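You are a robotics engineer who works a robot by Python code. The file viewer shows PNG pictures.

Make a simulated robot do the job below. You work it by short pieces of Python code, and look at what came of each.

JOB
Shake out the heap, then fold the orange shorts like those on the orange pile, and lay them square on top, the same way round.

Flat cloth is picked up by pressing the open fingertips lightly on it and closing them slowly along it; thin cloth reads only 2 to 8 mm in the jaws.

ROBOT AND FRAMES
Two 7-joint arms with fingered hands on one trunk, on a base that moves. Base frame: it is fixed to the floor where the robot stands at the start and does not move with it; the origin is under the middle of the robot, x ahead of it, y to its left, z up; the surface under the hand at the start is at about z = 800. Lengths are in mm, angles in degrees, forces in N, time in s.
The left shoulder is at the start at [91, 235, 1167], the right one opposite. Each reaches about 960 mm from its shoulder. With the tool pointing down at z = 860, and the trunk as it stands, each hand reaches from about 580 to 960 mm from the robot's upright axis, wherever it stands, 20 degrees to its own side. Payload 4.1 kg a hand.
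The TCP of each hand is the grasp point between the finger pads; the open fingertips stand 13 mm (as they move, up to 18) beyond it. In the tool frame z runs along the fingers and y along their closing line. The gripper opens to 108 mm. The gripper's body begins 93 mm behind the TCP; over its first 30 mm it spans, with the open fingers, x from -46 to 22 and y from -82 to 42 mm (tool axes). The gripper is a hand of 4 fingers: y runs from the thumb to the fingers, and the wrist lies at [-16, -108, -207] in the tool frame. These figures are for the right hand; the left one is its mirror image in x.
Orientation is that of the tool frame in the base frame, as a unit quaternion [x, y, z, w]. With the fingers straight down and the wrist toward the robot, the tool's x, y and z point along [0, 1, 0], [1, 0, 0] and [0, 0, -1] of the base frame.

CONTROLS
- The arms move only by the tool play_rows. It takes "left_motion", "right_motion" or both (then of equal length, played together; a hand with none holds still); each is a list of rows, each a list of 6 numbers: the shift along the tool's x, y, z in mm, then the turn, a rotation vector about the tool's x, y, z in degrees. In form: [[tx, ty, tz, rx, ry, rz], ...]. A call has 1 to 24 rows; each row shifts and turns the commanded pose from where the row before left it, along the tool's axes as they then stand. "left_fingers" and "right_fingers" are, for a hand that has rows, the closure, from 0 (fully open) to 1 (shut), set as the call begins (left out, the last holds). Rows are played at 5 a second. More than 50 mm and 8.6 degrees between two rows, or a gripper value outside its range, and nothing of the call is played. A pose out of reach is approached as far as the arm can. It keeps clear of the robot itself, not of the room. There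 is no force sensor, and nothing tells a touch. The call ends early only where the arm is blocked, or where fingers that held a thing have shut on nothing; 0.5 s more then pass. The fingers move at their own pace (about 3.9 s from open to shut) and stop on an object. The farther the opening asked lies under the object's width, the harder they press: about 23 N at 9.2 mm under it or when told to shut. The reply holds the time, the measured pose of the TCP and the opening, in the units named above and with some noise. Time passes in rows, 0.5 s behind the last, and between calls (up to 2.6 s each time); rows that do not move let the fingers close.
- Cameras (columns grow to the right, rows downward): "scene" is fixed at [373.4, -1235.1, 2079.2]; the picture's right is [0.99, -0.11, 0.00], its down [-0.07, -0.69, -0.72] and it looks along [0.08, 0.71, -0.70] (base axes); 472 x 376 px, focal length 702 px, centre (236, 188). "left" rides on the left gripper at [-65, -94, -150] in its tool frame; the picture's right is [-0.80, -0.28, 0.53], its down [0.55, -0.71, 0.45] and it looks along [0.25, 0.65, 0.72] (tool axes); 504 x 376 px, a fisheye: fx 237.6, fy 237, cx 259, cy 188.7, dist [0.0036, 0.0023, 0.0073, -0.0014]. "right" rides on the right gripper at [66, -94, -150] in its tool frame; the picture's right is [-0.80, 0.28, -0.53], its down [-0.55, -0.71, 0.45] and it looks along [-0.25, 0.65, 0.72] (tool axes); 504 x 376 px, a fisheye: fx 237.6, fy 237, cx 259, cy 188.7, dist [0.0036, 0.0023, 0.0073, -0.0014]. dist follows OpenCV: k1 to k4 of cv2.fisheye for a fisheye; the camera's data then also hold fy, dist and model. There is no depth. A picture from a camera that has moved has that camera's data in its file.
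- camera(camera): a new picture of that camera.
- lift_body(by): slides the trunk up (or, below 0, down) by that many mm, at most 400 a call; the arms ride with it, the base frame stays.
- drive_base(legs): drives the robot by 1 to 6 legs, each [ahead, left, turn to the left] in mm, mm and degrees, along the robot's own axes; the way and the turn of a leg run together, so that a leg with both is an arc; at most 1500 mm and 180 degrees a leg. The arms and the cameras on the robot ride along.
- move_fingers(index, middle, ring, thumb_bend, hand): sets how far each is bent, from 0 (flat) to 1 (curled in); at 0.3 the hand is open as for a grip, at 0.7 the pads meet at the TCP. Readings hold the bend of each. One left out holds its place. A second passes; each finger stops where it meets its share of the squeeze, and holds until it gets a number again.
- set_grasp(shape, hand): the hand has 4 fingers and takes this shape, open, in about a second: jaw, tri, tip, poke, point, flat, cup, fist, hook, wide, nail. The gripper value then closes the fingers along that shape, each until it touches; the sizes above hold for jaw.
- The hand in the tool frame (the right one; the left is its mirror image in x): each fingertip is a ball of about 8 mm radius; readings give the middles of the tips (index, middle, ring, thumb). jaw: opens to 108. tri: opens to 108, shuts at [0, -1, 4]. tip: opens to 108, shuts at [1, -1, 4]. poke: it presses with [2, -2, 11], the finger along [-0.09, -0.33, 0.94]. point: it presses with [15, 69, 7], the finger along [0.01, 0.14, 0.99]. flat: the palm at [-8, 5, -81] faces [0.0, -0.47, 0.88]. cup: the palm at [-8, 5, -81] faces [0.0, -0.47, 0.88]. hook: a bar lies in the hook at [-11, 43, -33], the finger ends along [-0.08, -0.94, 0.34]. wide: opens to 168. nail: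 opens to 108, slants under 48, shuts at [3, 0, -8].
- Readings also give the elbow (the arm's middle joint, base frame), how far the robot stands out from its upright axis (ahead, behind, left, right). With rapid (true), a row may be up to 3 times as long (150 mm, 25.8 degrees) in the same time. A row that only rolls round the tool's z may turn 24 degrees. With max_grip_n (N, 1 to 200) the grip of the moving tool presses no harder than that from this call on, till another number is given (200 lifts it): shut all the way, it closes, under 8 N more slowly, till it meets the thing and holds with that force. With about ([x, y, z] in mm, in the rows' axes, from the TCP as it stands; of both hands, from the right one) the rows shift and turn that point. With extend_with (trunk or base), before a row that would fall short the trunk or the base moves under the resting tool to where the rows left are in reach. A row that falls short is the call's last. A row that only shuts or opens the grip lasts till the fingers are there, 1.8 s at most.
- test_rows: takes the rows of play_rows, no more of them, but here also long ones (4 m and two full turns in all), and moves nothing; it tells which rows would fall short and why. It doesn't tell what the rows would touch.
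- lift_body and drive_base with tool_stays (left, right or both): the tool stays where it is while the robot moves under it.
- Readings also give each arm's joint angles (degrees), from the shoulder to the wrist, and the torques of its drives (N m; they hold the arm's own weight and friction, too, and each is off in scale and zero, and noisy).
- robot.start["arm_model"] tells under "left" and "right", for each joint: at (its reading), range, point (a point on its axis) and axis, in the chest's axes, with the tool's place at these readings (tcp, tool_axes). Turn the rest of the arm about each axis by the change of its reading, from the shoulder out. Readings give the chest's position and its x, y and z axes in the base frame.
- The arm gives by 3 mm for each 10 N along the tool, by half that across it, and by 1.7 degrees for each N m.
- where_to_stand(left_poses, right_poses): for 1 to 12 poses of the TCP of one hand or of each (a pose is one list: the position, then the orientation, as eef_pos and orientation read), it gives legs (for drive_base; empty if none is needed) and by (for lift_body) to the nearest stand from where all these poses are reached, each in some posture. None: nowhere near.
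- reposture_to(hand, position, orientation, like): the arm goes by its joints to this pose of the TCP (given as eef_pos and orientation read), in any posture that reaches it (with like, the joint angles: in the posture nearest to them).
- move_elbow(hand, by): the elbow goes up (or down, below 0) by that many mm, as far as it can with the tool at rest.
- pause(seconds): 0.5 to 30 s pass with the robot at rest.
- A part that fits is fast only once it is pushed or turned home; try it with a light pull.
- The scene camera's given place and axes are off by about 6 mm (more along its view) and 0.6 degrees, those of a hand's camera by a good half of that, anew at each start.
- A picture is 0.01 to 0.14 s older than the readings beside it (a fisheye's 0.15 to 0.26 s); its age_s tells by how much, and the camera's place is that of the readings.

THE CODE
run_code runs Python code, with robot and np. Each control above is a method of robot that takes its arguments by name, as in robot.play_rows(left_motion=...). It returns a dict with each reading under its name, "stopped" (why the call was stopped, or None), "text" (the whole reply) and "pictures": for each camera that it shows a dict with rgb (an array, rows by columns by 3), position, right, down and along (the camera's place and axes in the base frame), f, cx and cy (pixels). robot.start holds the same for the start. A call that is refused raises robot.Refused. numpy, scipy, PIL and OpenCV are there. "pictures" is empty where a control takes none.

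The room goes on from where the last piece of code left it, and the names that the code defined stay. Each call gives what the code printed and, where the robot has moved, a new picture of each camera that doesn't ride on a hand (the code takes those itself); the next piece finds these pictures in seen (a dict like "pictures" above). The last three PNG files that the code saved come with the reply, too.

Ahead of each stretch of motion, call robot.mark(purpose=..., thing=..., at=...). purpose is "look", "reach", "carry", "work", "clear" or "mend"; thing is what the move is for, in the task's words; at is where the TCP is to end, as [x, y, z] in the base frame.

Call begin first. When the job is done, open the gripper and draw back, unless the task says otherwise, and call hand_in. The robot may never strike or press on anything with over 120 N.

Request:
begin()

```text
The code runs in /workdir/runs/start0.
t: 0.0
left_eef_pos: [641.4, 128.0, 1079.4]
left_orientation: [0.707, 0.708, 0.0, 0.0]
left_gripper_width: 107.7
left_shape: jaw
left_bend: [0.3, 0.3, 0.3, 0.3]
left_fingertips: [[-9.1, 61.6, 4.0], [9.8, 61.9, 4.3], [28.3, 61.9, -0.5], [7.2, -61.0, 2.5]]
left_joint angles: [72.3, 49.4, -47.5, 120.5, 57.3, -101.4, 74.5]
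left_joint torques: [22.89, 6.67, 8.18, -1.6, -1.46, 0.29, -0.03]
left_elbow: [418.0, 435.0, 1143.0]
right_eef_pos: [498.6, -478.8, 1046.5]
right_orientation: [0.708, 0.706, 0.0, -0.001]
right_gripper_width: 108.0
right_shape: jaw
right_bend: [0.3, 0.3, 0.3, 0.3]
right_fingertips: [[9.4, 61.4, 4.9], [-10.6, 61.0, 4.0], [-28.3, 62.4, -0.6], [-6.4, -60.6, 1.1]]
right_joint angles: [-5.2, 146.6, -33.1, 124.2, 23.0, 5.3, 110.4]
right_joint torques: [11.03, 15.35, 4.9, -4.74, 0.42, -0.22, -0.02]
right_elbow: [115.0, -465.0, 1459.0]
trunk travel left (down, up): [-659.0, 281.0]
robot x, y, heading: [-2.8, -3.1, -0.1]
stands out: [720.0, 290.0, 510.0, 570.0]
chest position: [4.0, -1.0, 1152.0]
chest axes: [[1.0, 0.0, -0.0034], [0.0, 1.0, 0.0009], [0.0034, -0.0009, 1.0]]
at 0 s; pictures: scene
```

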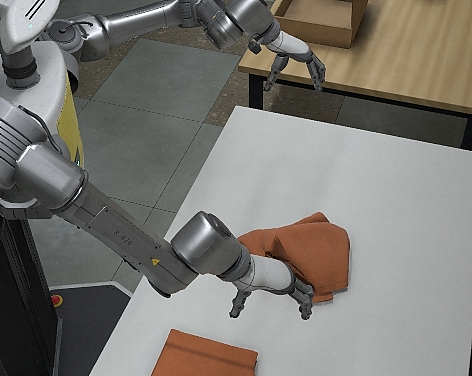

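```python
from PIL import Image
import cv2, json
print({k:v for k,v in robot.start.items() if k not in('pictures','text')})
def cam(n):
    r=robot.camera(camera=n); return r['pictures'][n]
P0={}
for n in ['scene','left','right']:
    p=cam(n);P0[n]=p
    print({k:v for k,v in p.items() if k!='rgb'})
    Image.fromarray(p['rgb']).resize((p['rgb'].shape[1]*3,p['rgb'].shape[0]*3),Image.BICUBIC).save(n+'.png')
```

```text
{'stopped': None, 't': 0.0, 'left_eef_pos': [641.4, 128.0, 1079.4], 'left_orientation': [0.707, 0.708, 0.0, 0.0], 'left_gripper_width': 107.7, 'left_shape': 'jaw', 'left_bend': [0.3, 0.3, 0.3, 0.3], 'left_fingertips': [[-9.1, 61.6, 4.0], [9.8, 61.9, 4.3], [28.3, 61.9, -0.5], [7.2, -61.0, 2.5]], 'left_joint angles': [72.3, 49.4, -47.5, 120.5, 57.3, -101.4, 74.5], 'left_joint torques': [22.89, 6.67, 8.18, -1.6, -1.46, 0.29, -0.03], 'left_elbow': [418.0, 435.0, 1143.0], 'right_eef_pos': [498.6, -478.8, 1046.5], 'right_orientation': [0.708, 0.706, 0.0, -0.001], 'right_gripper_width': 108.0, 'right_shape': 'jaw', 'right_bend': [0.3, 0.3, 0.3, 0.3], 'right_fingertips': [[9.4, 61.4, 4.9], [-10.6, 61.0, 4.0], [-28.3, 62.4, -0.6], [-6.4, -60.6, 1.1]], 'right_joint angles': [-5.2, 146.6, -33.1, 124.2, 23.0, 5.3, 110.4], 'right_joint torques': [11.03, 15.35, 4.9, -4.74, 0.42, -0.22, -0.02], 'right_elbow': [115.0, -465.0, 1459.0], 'trunk travel left (down, up)': [-659.0, 281.0], 'robot x, y, heading': [-2.8, -3.1, -0.1], 'stands out': [720.0, 290.0, 510.0, 570.0], 'chest position': [4.0, -1.0, 1152.0], 'chest axes': [[1.0, 0.0, -0.0034], [0.0, 1.0, 0.0009], [0.0034, -0.0009, 1.0]], 'arm_model': {'left': {'at': [72.3, 49.43, -47.5, 120.49, 57.26, -101.43, 74.47], 'range': [[-66.0, 170.0], [-23.0, 147.0], [-147.0, 147.0], [2.0, 144.0], [-164.0, 164.0], [-115.0, 115.0],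 [-172.0, 172.0]], 'point': [[66.0, 166.7, 0.4], [86.7, 235.8, 14.9], [179.3, 303.1, 5.0], [413.6, 436.3, -7.9], [454.3, 340.5, 28.5], [524.3, 146.3, 138.1], [557.7, 146.3, 94.4]], 'axis': [[0.001, -0.9556, -0.2947], [0.3009, -0.2807, 0.9114], [-0.8061, -0.5855, 0.0858], [0.1224, -0.3068, -0.9439], [-0.0899, 0.9437, -0.3184], [-0.7651, -0.2701, -0.5845], [-0.6071, 0.0002, 0.7946]], 'slides': [False, False, False, False, False, False, False], 'tcp': [634.0, 130.0, -68.1], 'tool_axes': [[-0.0019, 1.0, -0.0017], [1.0, 0.0019, 0.0067], [0.0067, -0.0017, -1.0]]}, 'right': {'at': [-5.2, 146.61, -33.12, 124.15, 23.02, 5.27, 110.42], 'range': [[-66.0, 170.0], [-23.0, 147.0], [-147.0, 147.0], [2.0, 144.0], [-164.0, 164.0], [-115.0, 115.0], [-172.0, 172.0]], 'point': [[66.0, -164.6, 0.7], [64.1, -238.2, 0.8], [70.4, -301.4, 96.5], [110.2, -464.0, 308.2], [192.1, -496.0, 241.8], [381.9, -493.0, 105.4], [415.3, -493.0, 61.7]], 'axis': [[-0.001, -0.9551, 0.2964], [-0.9962, 0.0269, 0.0832], [0.0547, -0.5504, 0.8331], [0.6014, 0.6842, 0.4125], [0.6289, -0.087, -0.7726], [0.7462, 0.3465, 0.5684], [0.6062, -0.0009, -0.7953]], 'slides': [False, False, False, False, False, False, False], 'tcp': [491.3, -476.9, -100.9], 'tool_axes': [[0.0025, 1.0, 0.0008], [1.0, -0.0025, 0.0055], [0.0055, 0.0008, -1.0]]}}}
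{'position': array([  373.4, -1235.1,  2079.2]), 'right': array([ 0.9942, -0.1076,  0.    ]), 'down': array([-0.0748, -0.6915, -0.7185]), 'along': array([ 0.0773,  0.7143, -0.6956]), 'f': 701.6, 'cx': 236.0, 'cy': 188.0, 'age_s': 0.025}
{'position': array([ 548.1,   61.8, 1229.8]), 'right': array([-0.2814, -0.7986, -0.532 ]), 'down': array([-0.7072,  0.5473, -0.4476]), 'along': array([ 0.6486,  0.2504, -0.7188]), 'f': 237.6, 'cx': 259.0, 'cy': 188.7, 'fy': 237.0, 'dist': array([ 0.0036,  0.0023,  0.0073, -0.0014]), 'model': 'fisheye', 'age_s': 0.186}
{'position': array([ 405.1, -413.7, 1197.1]), 'right': array([ 0.2824, -0.7997,  0.5299]), 'down': array([-0.7076, -0.5466, -0.4478]), 'along': array([ 0.6478, -0.2485, -0.7202]), 'f': 237.6, 'cx': 259.0, 'cy': 188.7, 'fy': 237.0, 'dist': array([ 0.0036,  0.0023,  0.0073, -0.0014]), 'model': 'fisheye', 'age_s': 0.242}
at 0 s; pictures: scene.png, left.png, right.png
```

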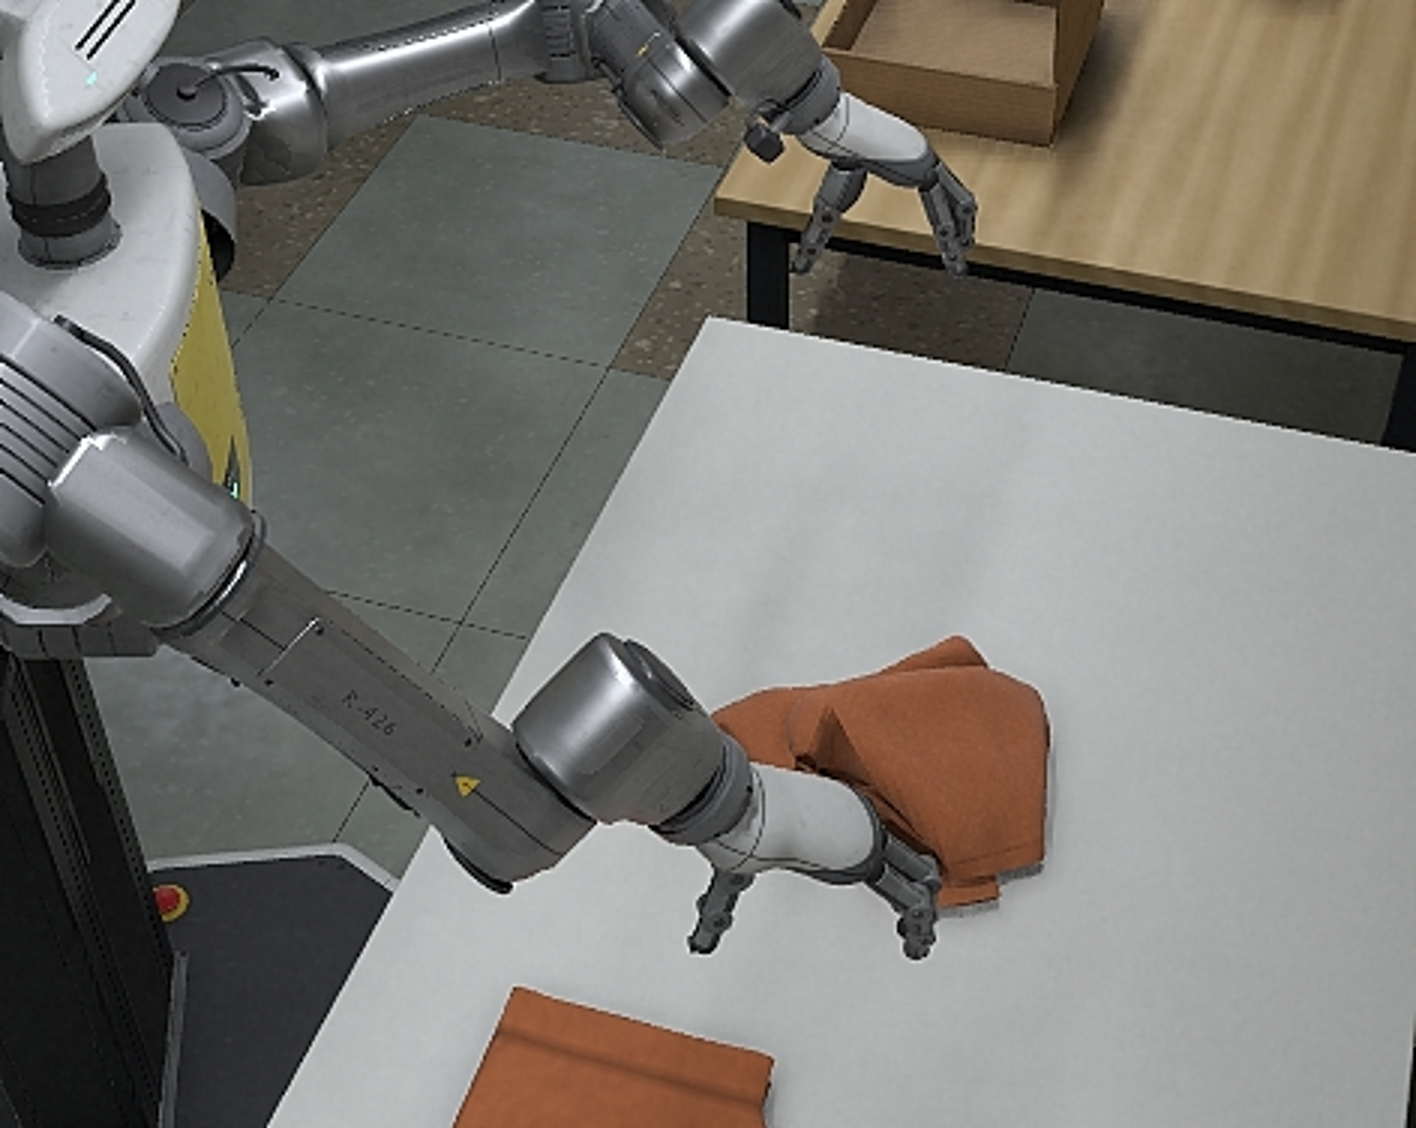

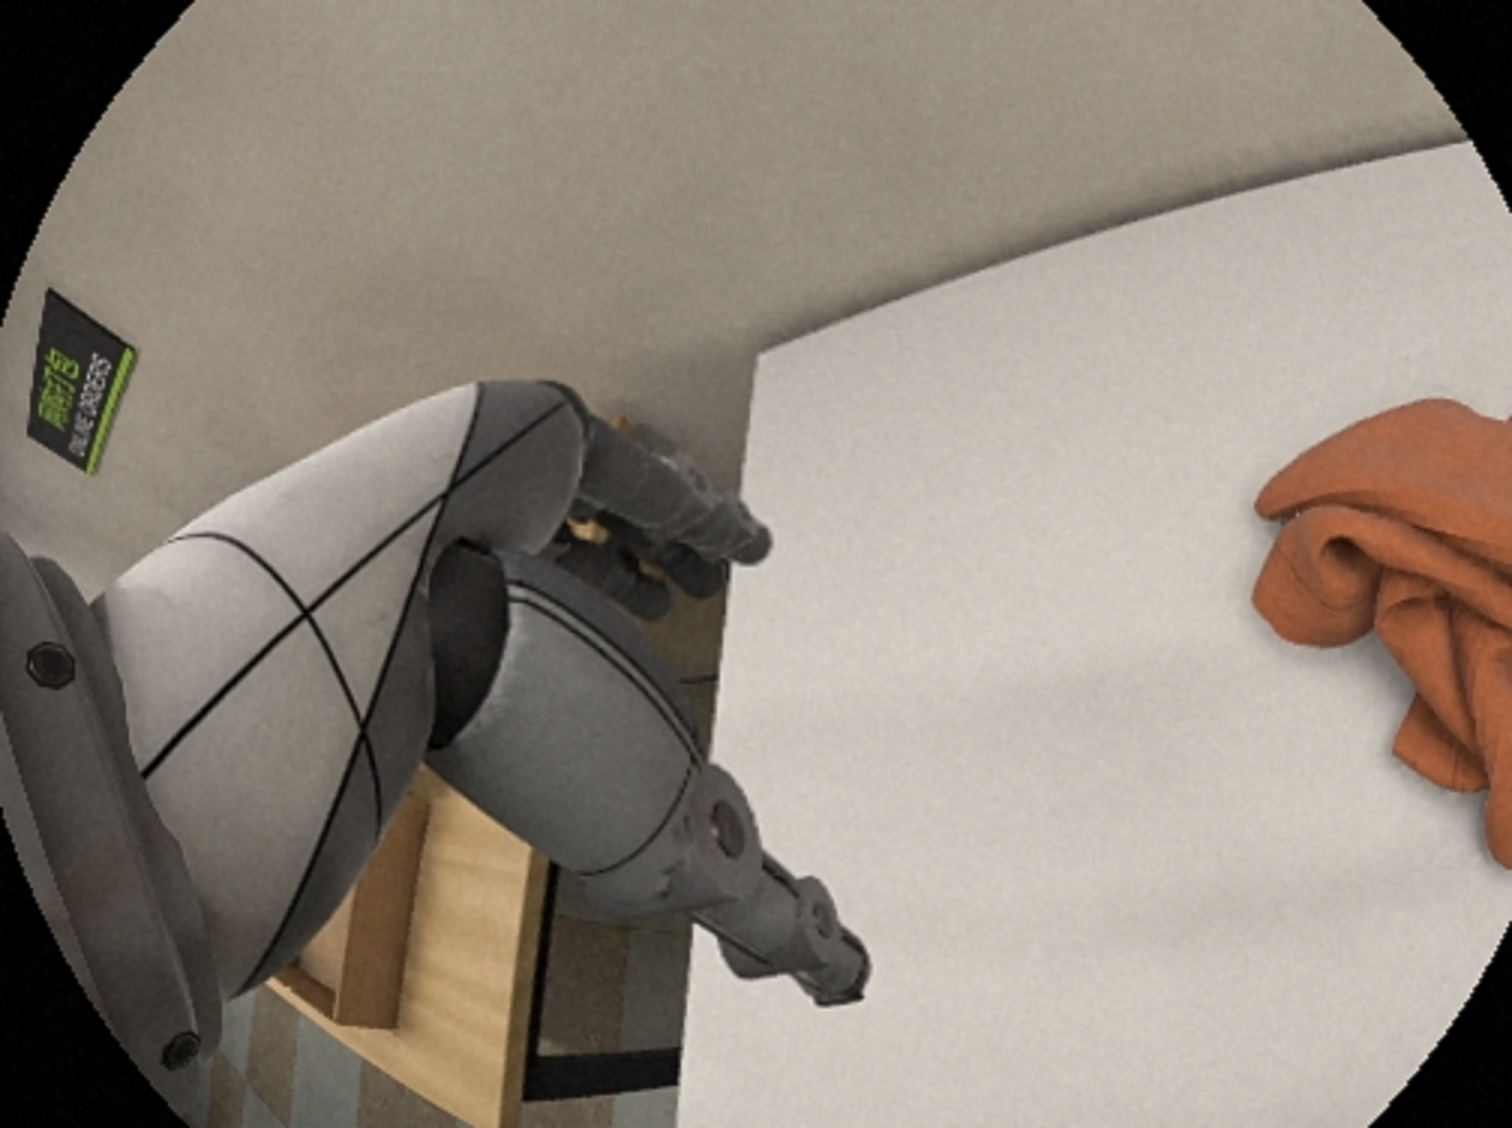

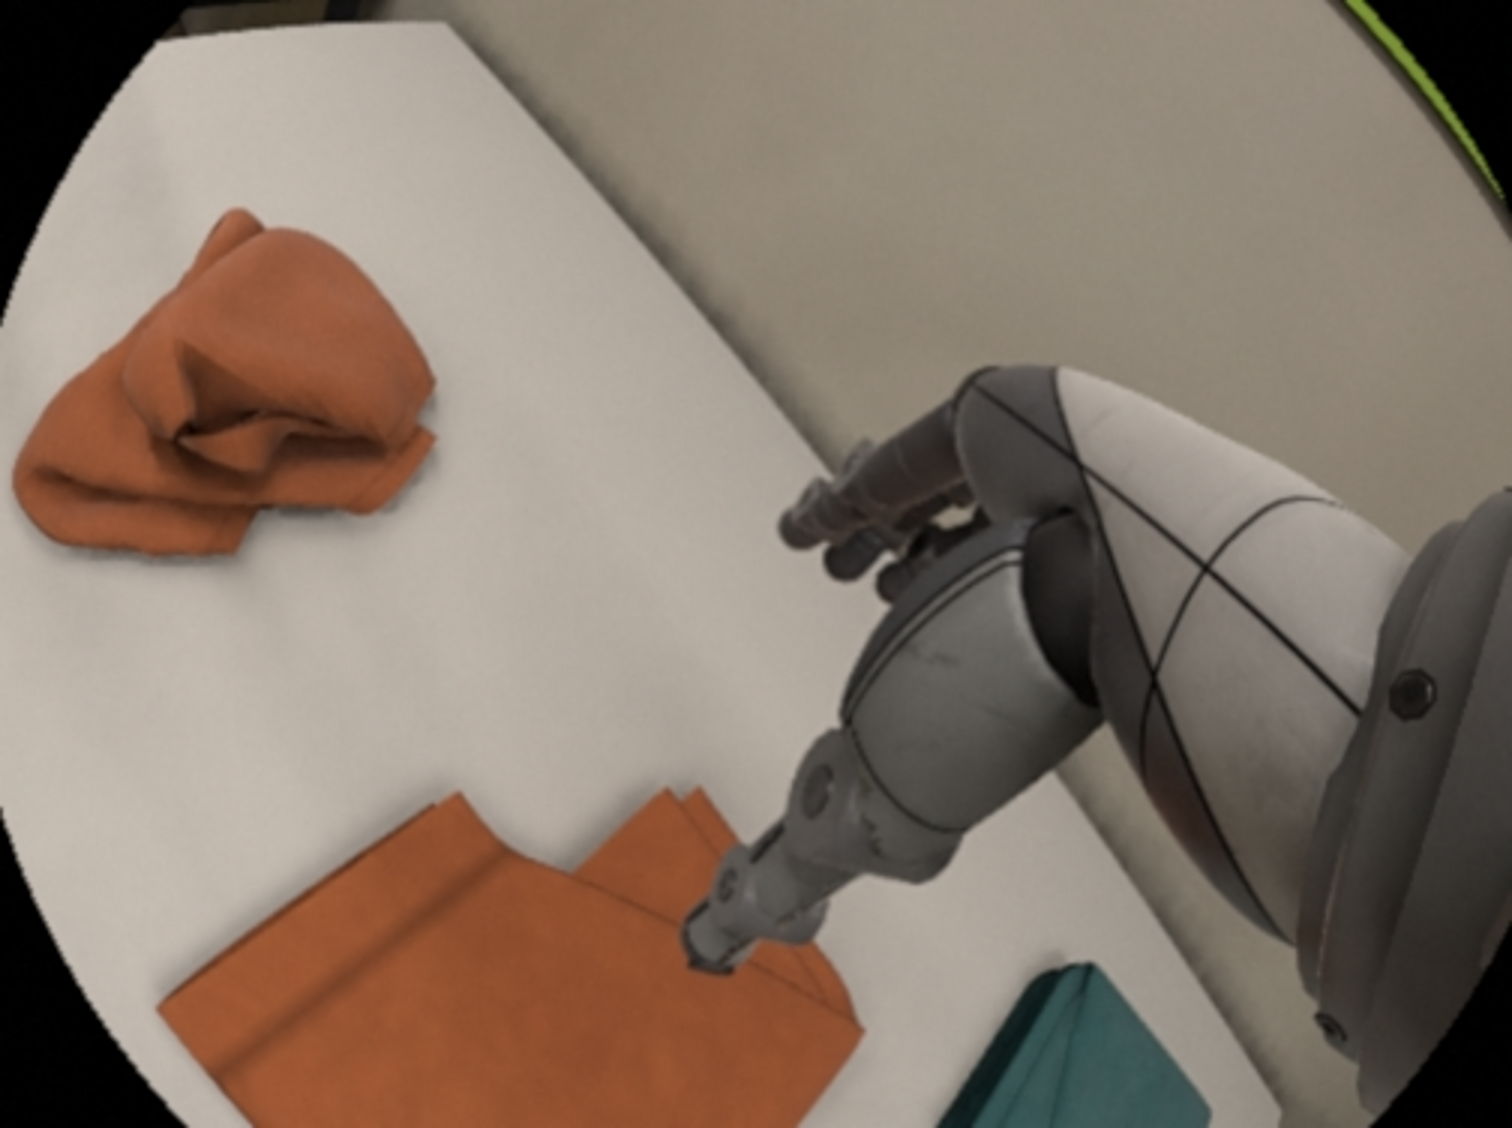

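```python
from scipy.spatial.transform import Rotation as Rot
from PIL import ImageDraw
def proj(p,X):
    X=np.asarray(X,float); d=X-p['position']
    x=d@p['right'];y=d@p['down'];z=d@p['along']
    if p.get('model')=='fisheye':
        r=np.hypot(x,y);th=np.arctan2(r,z);k=p['dist']
        td=th*(1+k[0]*th**2+k[1]*th**4+k[2]*th**6+k[3]*th**8)
        s=td/np.maximum(r,1e-9)
        return np.stack([p['cx']+p['f']*x*s,p['cy']+p['fy']*y*s],-1)
    z=np.where(z>1,z,1e-3)
    return np.stack([p['cx']+p['f']*x/z,p['cy']+p['f']*y/z],-1)
def ray(p,u,v):
    if p.get('model')=='fisheye':
        a=(u-p['cx'])/p['f'];b=(v-p['cy'])/p['fy'];td=np.hypot(a,b);th=td;k=p['dist']
        for i in range(20):
            th=td/(1+k[0]*th**2+k[1]*th**4+k[2]*th**6+k[3]*th**8)
        s=np.sin(th)/max(td,1e-9)
        d=a*s*p['right']+b*s*p['down']+np.cos(th)*p['along']
    else:
        d=(u-p['cx'])/p['f']*p['right']+(v-p['cy'])/p['f']*p['down']+p['along']
    return d/np.linalg.norm(d)
def hit(p,u,v,z=800):
    d=ray(p,u,v);return p['position']+d*(z-p['position'][2])/d[2]
def tri(obs):
    A=np.zeros((3,3));b=np.zeros(3)
    for p,u,v in obs:
        d=ray(p,u,v);M=np.eye(3)-np.outer(d,d);A+=M;b+=M@p['position']
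    X=np.linalg.solve(A,b)
    return X,[float(np.linalg.norm(np.cross(X-p['position'],ray(p,u,v)))) for p,u,v in obs]
def ortho(p,xr=(200,1300),yr=(-1100,500),z=800,s=1.0,grid=100,name=None):
    # image: up = +x, left = +y
    xs=np.arange(xr[1],xr[0],-1/s);ys=np.arange(yr[1],yr[0],-1/s)
    Y,X=np.meshgrid(ys,xs);G=np.stack([X,Y,np.full_like(X,z)],-1)
    uv=proj(p,G).astype(np.float32)
    im=cv2.remap(p['rgb'],uv[...,0],uv[...,1],cv2.INTER_CUBIC,borderValue=(0,0,0))
    I=Image.fromarray(im);D=ImageDraw.Draw(I,'RGBA')
    if grid:
        for x in range(int(np.ceil(xr[0]/grid))*grid,xr[1]+1,grid):
            r=(xr[1]-x)*s;D.line([(0,r),(I.width,r)],fill=(0,0,255,60));D.text((2,r+1),str(x),fill=(0,0,255,255))
        for y in range(int(np.ceil(yr[0]/grid))*grid,yr[1]+1,grid):
            c=(yr[1]-y)*s;D.line([(c,0),(c,I.height)],fill=(0,0,255,60));D.text((c+2,2),str(y),fill=(0,0,255,255))
    if name:I.save(name)
    return I
for n in P0: ortho(P0[n],xr=(100,1400),yr=(-1200,500),s=0.8,name='o_'+n+'.png')
```

```text
at 0 s; pictures: o_scene.png, o_left.png, o_right.png
```

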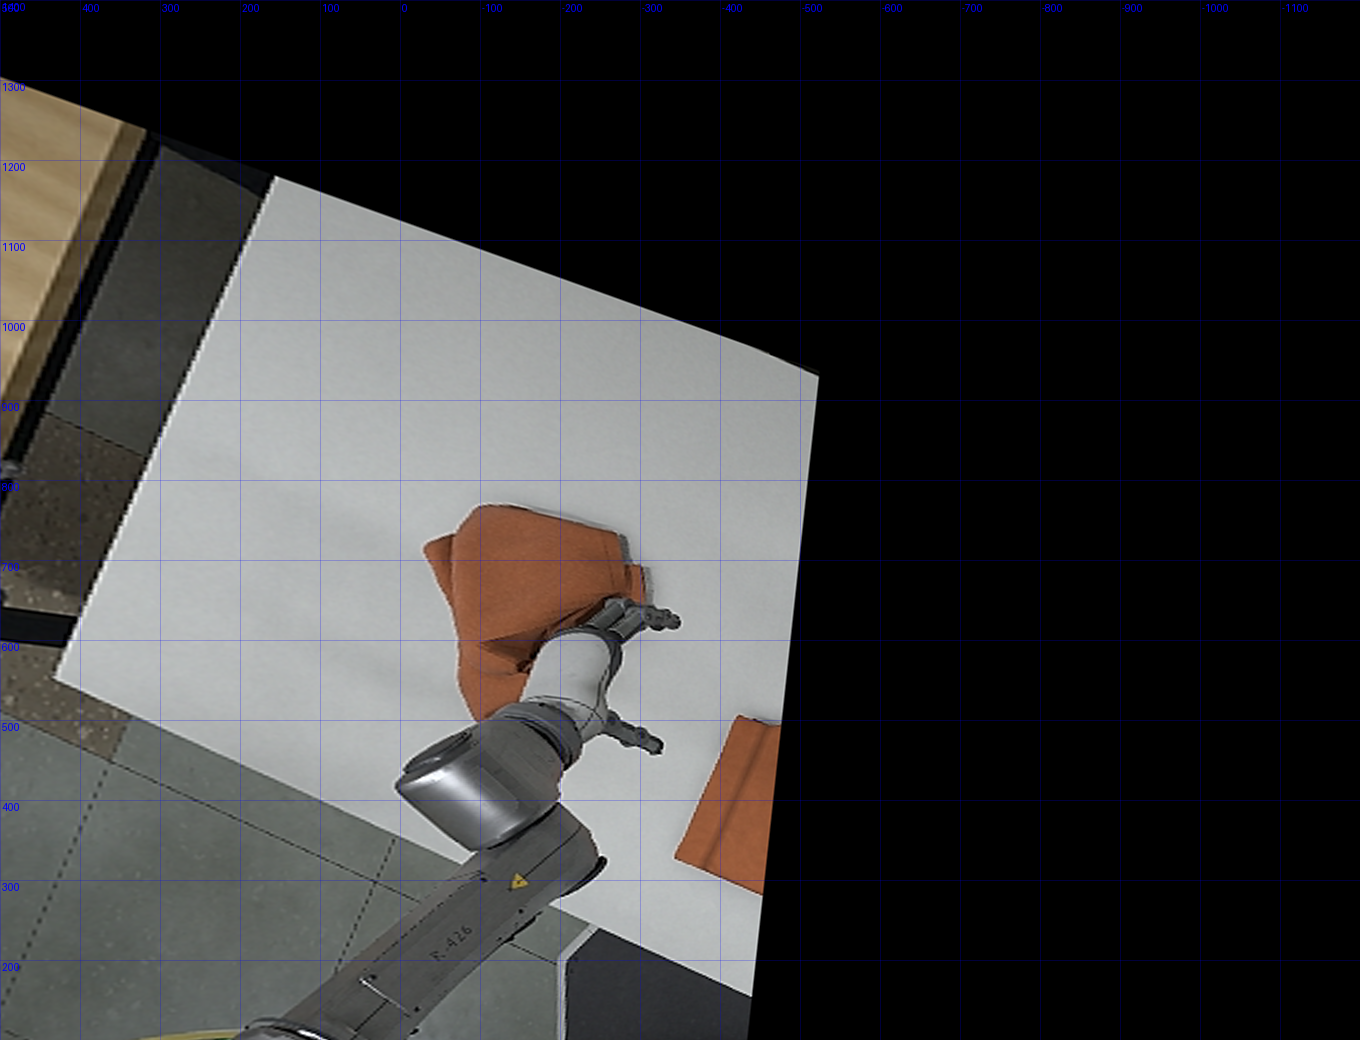

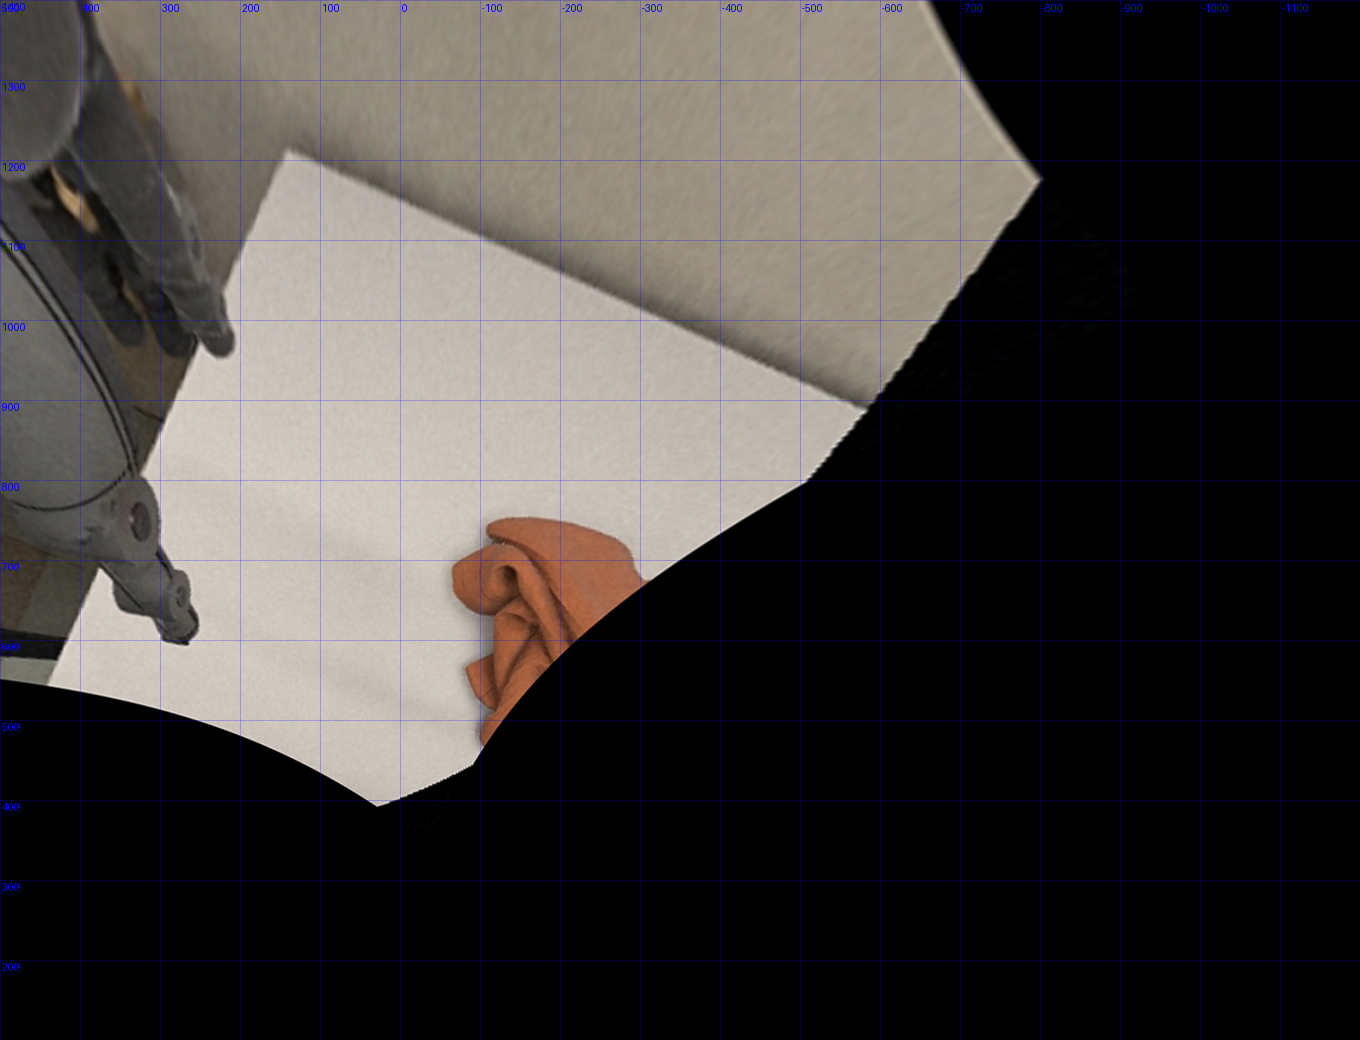

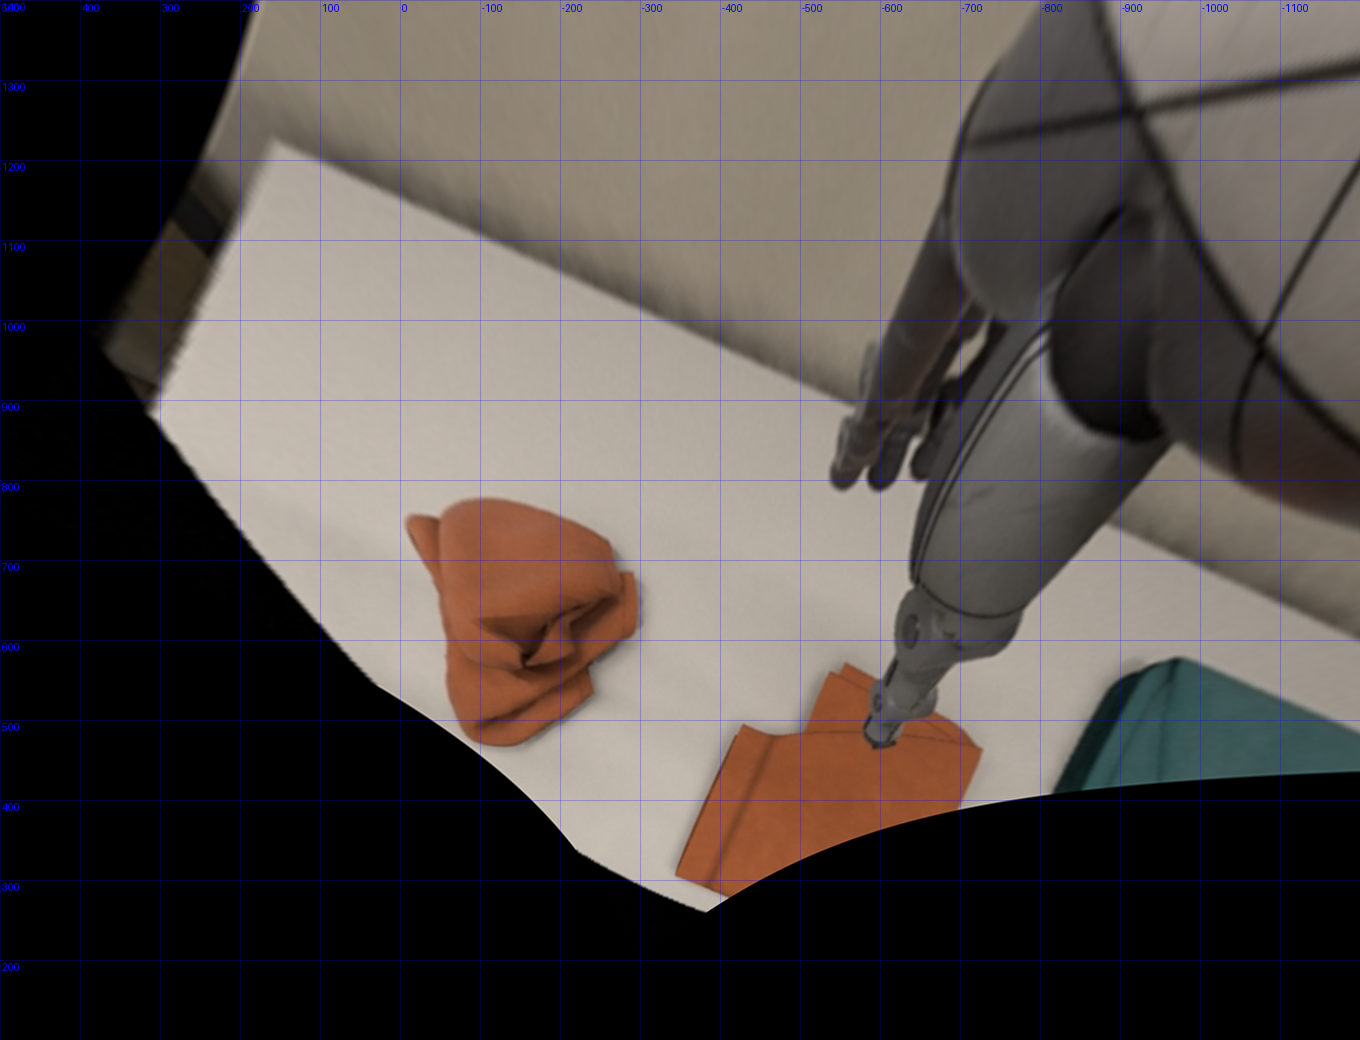

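```python
TH=np.radians(-24.5)
U=np.array([np.cos(TH),np.sin(TH),0]);V=np.array([-np.sin(TH),np.cos(TH),0]);Z=np.array([0,0,1.])
RT=np.stack([U,V,Z],1)
def T2B(p): return np.asarray(p,float)@RT.T
def B2T(p): return np.asarray(p,float)@RT
def orthoT(p,ur=(250,1100),vr=(-700,700),z=800,s=1.0,grid=100,name=None,enh=False):
    xs=np.arange(ur[1],ur[0],-1/s);ys=np.arange(vr[1],vr[0],-1/s)
    Y,X=np.meshgrid(ys,xs);G=T2B(np.stack([X,Y,np.full_like(X,z)],-1))
    uv=proj(p,G).astype(np.float32)
    im=cv2.remap(p['rgb'],uv[...,0],uv[...,1],cv2.INTER_CUBIC,borderValue=(0,0,0))
    if enh: im=enhance(im)
    I=Image.fromarray(im);D=ImageDraw.Draw(I,'RGBA')
    if grid:
        for x in range(int(np.ceil(ur[0]/grid))*grid,ur[1]+1,grid):
            r=(ur[1]-x)*s;D.line([(0,r),(I.width,r)],fill=(0,0,255,50));D.text((2,r+1),str(x),fill=(0,0,255,255))
        for y in range(int(np.ceil(vr[0]/grid))*grid,vr[1]+1,grid):
            c=(vr[1]-y)*s;D.line([(c,0),(c,I.height)],fill=(0,0,255,50));D.text((c+2,2),str(y),fill=(0,0,255,255))
    if name:I.save(name)
    return I
def enhance(im):
    f=im.astype(float);m=(f[...,0]>1.35*f[...,1])&(f[...,0]>40)
    if m.sum()<50:return im
    g=f[...,0];lo,hi=np.percentile(g[m],[3,99.5])
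    k=np.clip((g-lo)/(hi-lo+1e-6),0,1)*0.85+0.15
    out=np.where(m[...,None],k[...,None]*np.array([255,170,110.]),f)
    return out.astype(np.uint8)
def crop(p,box,s,name=None,enh=False):
    im=p['rgb'][box[1]:box[3],box[0]:box[2]]
    im=cv2.resize(im,None,fx=s,fy=s,interpolation=cv2.INTER_CUBIC)
    if enh: im=enhance(im)
    I=Image.fromarray(im)
    if name:I.save(name)
    return I
def avg(n,k=6):
    ps=[cam(n) for i in range(k)]
    p=dict(ps[-1]);p['rgb']=np.mean([q['rgb'] for q in ps],0).round().astype(np.uint8);return p
A0={n:avg(n) for n in ['scene','left','right']}
orthoT(A0['right'],ur=(380,820),vr=(-560,-120),z=815,s=2.5,grid=50,name='a.png',enh=True)
crop(A0['right'],(0,55,165,200),7,'b.png',True)
crop(A0['left'],(400,115,504,300),7,'c.png',True)
```

```text
at 0 s; pictures: a.png, b.png, c.png
```

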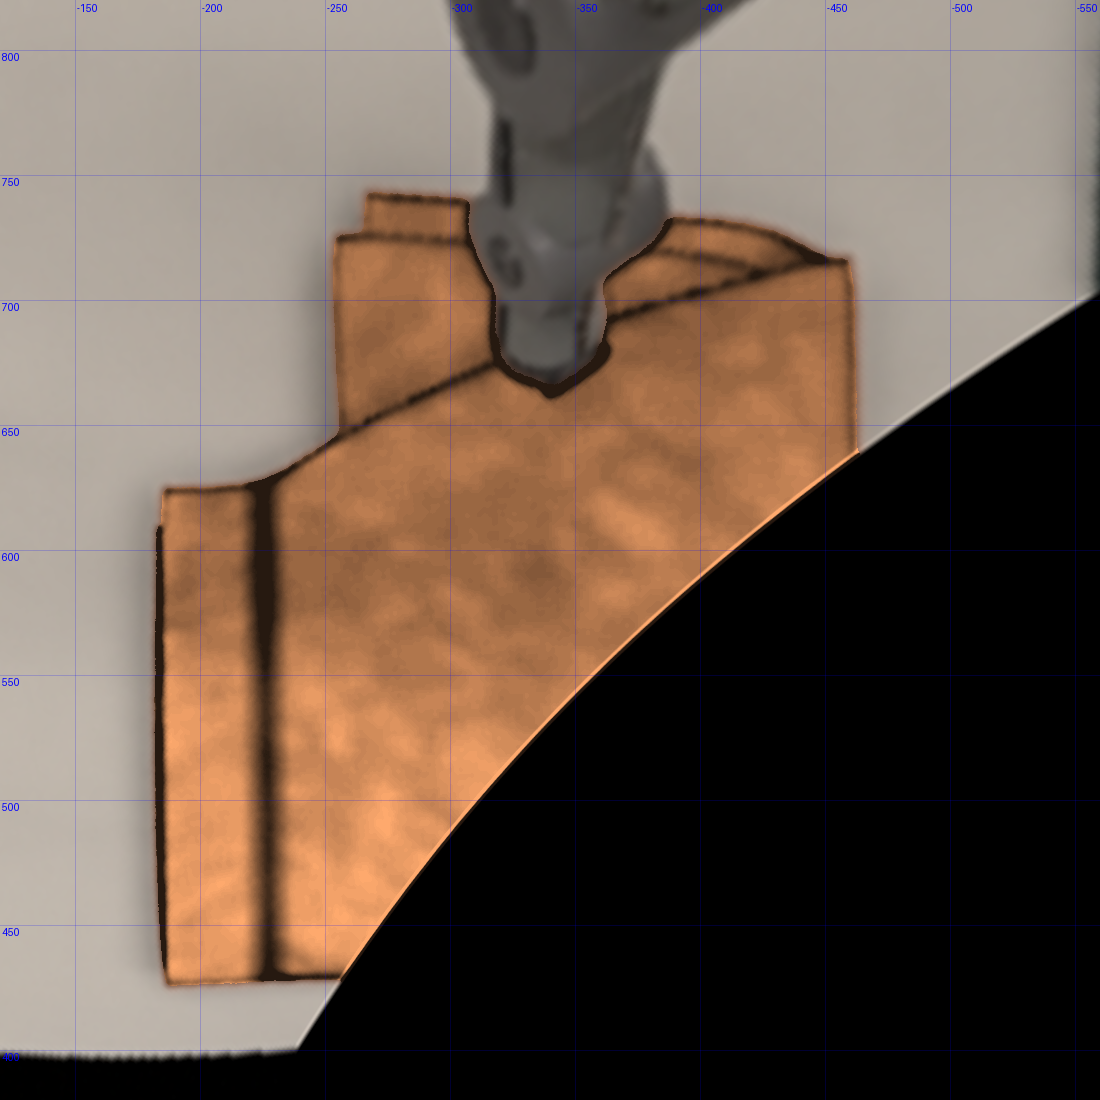

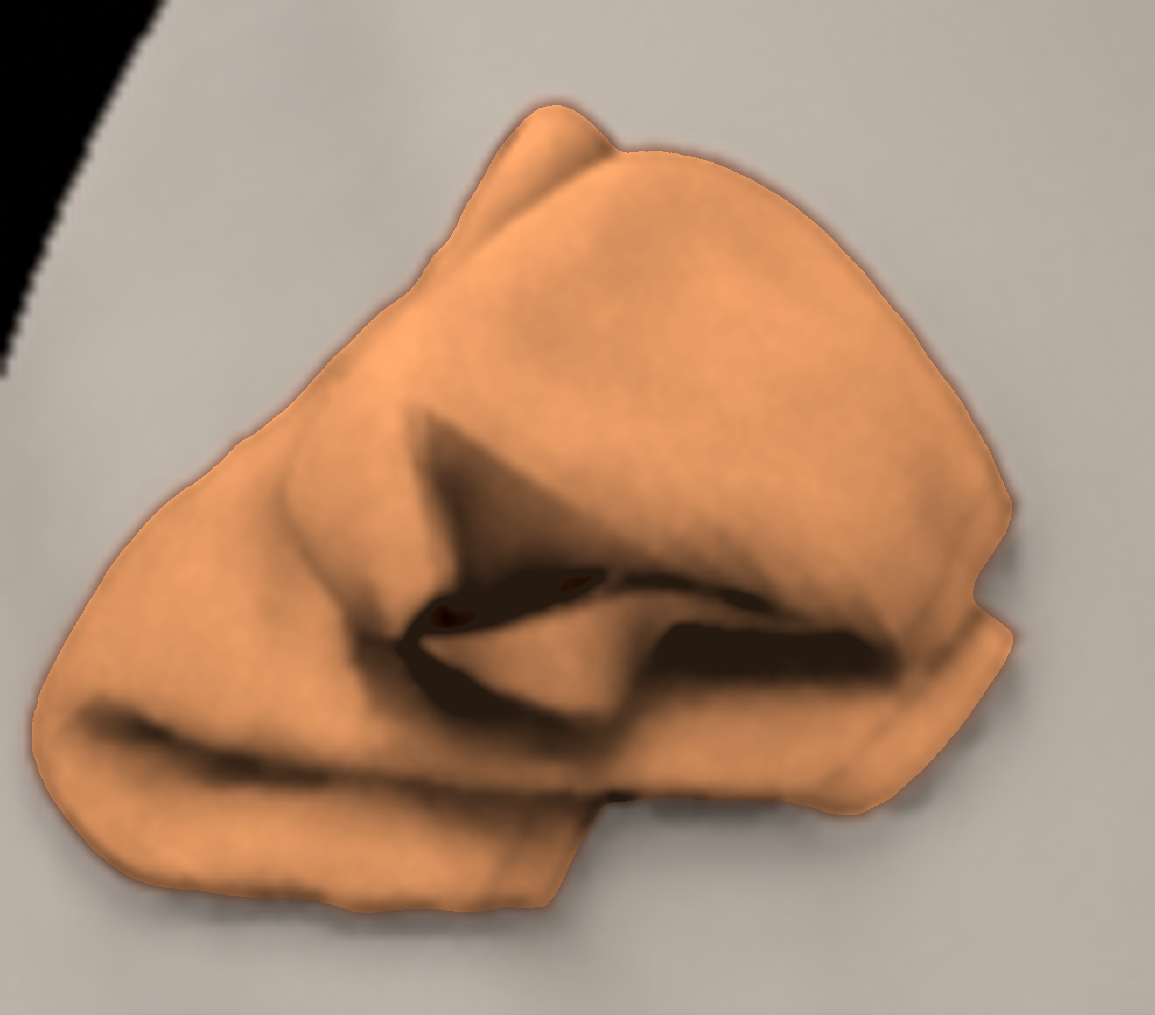

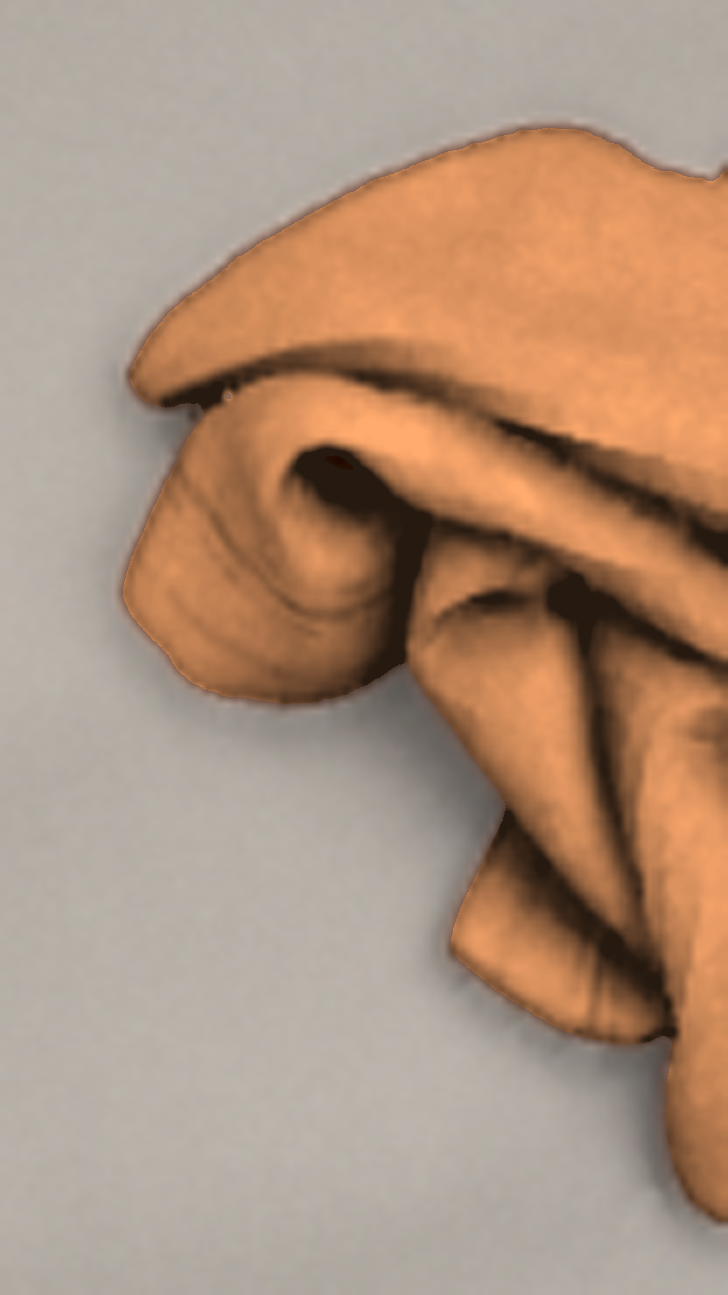

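```python
def hp(p,box,s,name,sig=3,gain=6):
    im=p['rgb'].astype(np.float32)[...,0]
    m=(p['rgb'][...,0].astype(float)>1.35*p['rgb'][...,1]).astype(np.float32)
    b=cv2.GaussianBlur(im*m,(0,0),sig)/(cv2.GaussianBlur(m,(0,0),sig)+1e-4)
    d=np.clip(140+gain*100*(im-b)/(b+5),0,255)*m+(1-m)*230
    d=cv2.resize(d[box[1]:box[3],box[0]:box[2]],None,fx=s,fy=s,interpolation=cv2.INTER_CUBIC)
    I=Image.fromarray(np.clip(d,0,255).astype(np.uint8));
    if name:I.save(name)
    return I
A0={n:avg(n,16) for n in ['scene','left','right']}
crop(A0['scene'],(140,200,365,376),6,'a.png')
hp(A0['right'],(0,55,300,376),4,'b.png',gain=10)
hp(A0['left'],(400,115,504,300),7,'c.png',gain=8)
st=robot.start
def tips(r,h):
    R=Rot.from_quat(r[h+'_orientation']).as_matrix();return np.array(r[h+'_eef_pos'])+np.array(r[h+'_fingertips'])@R.T
for h in('left','right'):
    print(h,tips(st,h).round(),(proj(A0['scene'],tips(st,h))*3).round(),(proj(A0[h],tips(st,h))*3).round())
```

```text
left [[ 703.  119. 1075.]
 [ 703.  138. 1075.]
 [ 703.  156. 1080.]
 [ 580.  135. 1077.]] [[935. 266.]
 [931. 252.]
 [927. 234.]
 [781. 262.]] [[755. 537.]
 [709. 570.]
 [657. 594.]
 [836. 937.]]
right [[ 560. -470. 1042.]
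 [ 560. -490. 1042.]
 [ 561. -507. 1047.]
 [ 438. -485. 1045.]] [[877. 896.]
 [882. 922.]
 [890. 941.]
 [680. 930.]] [[796. 537.]
 [846. 571.]
 [896. 591.]
 [716. 931.]]
at 0 s; pictures: a.png, b.png, c.png
```

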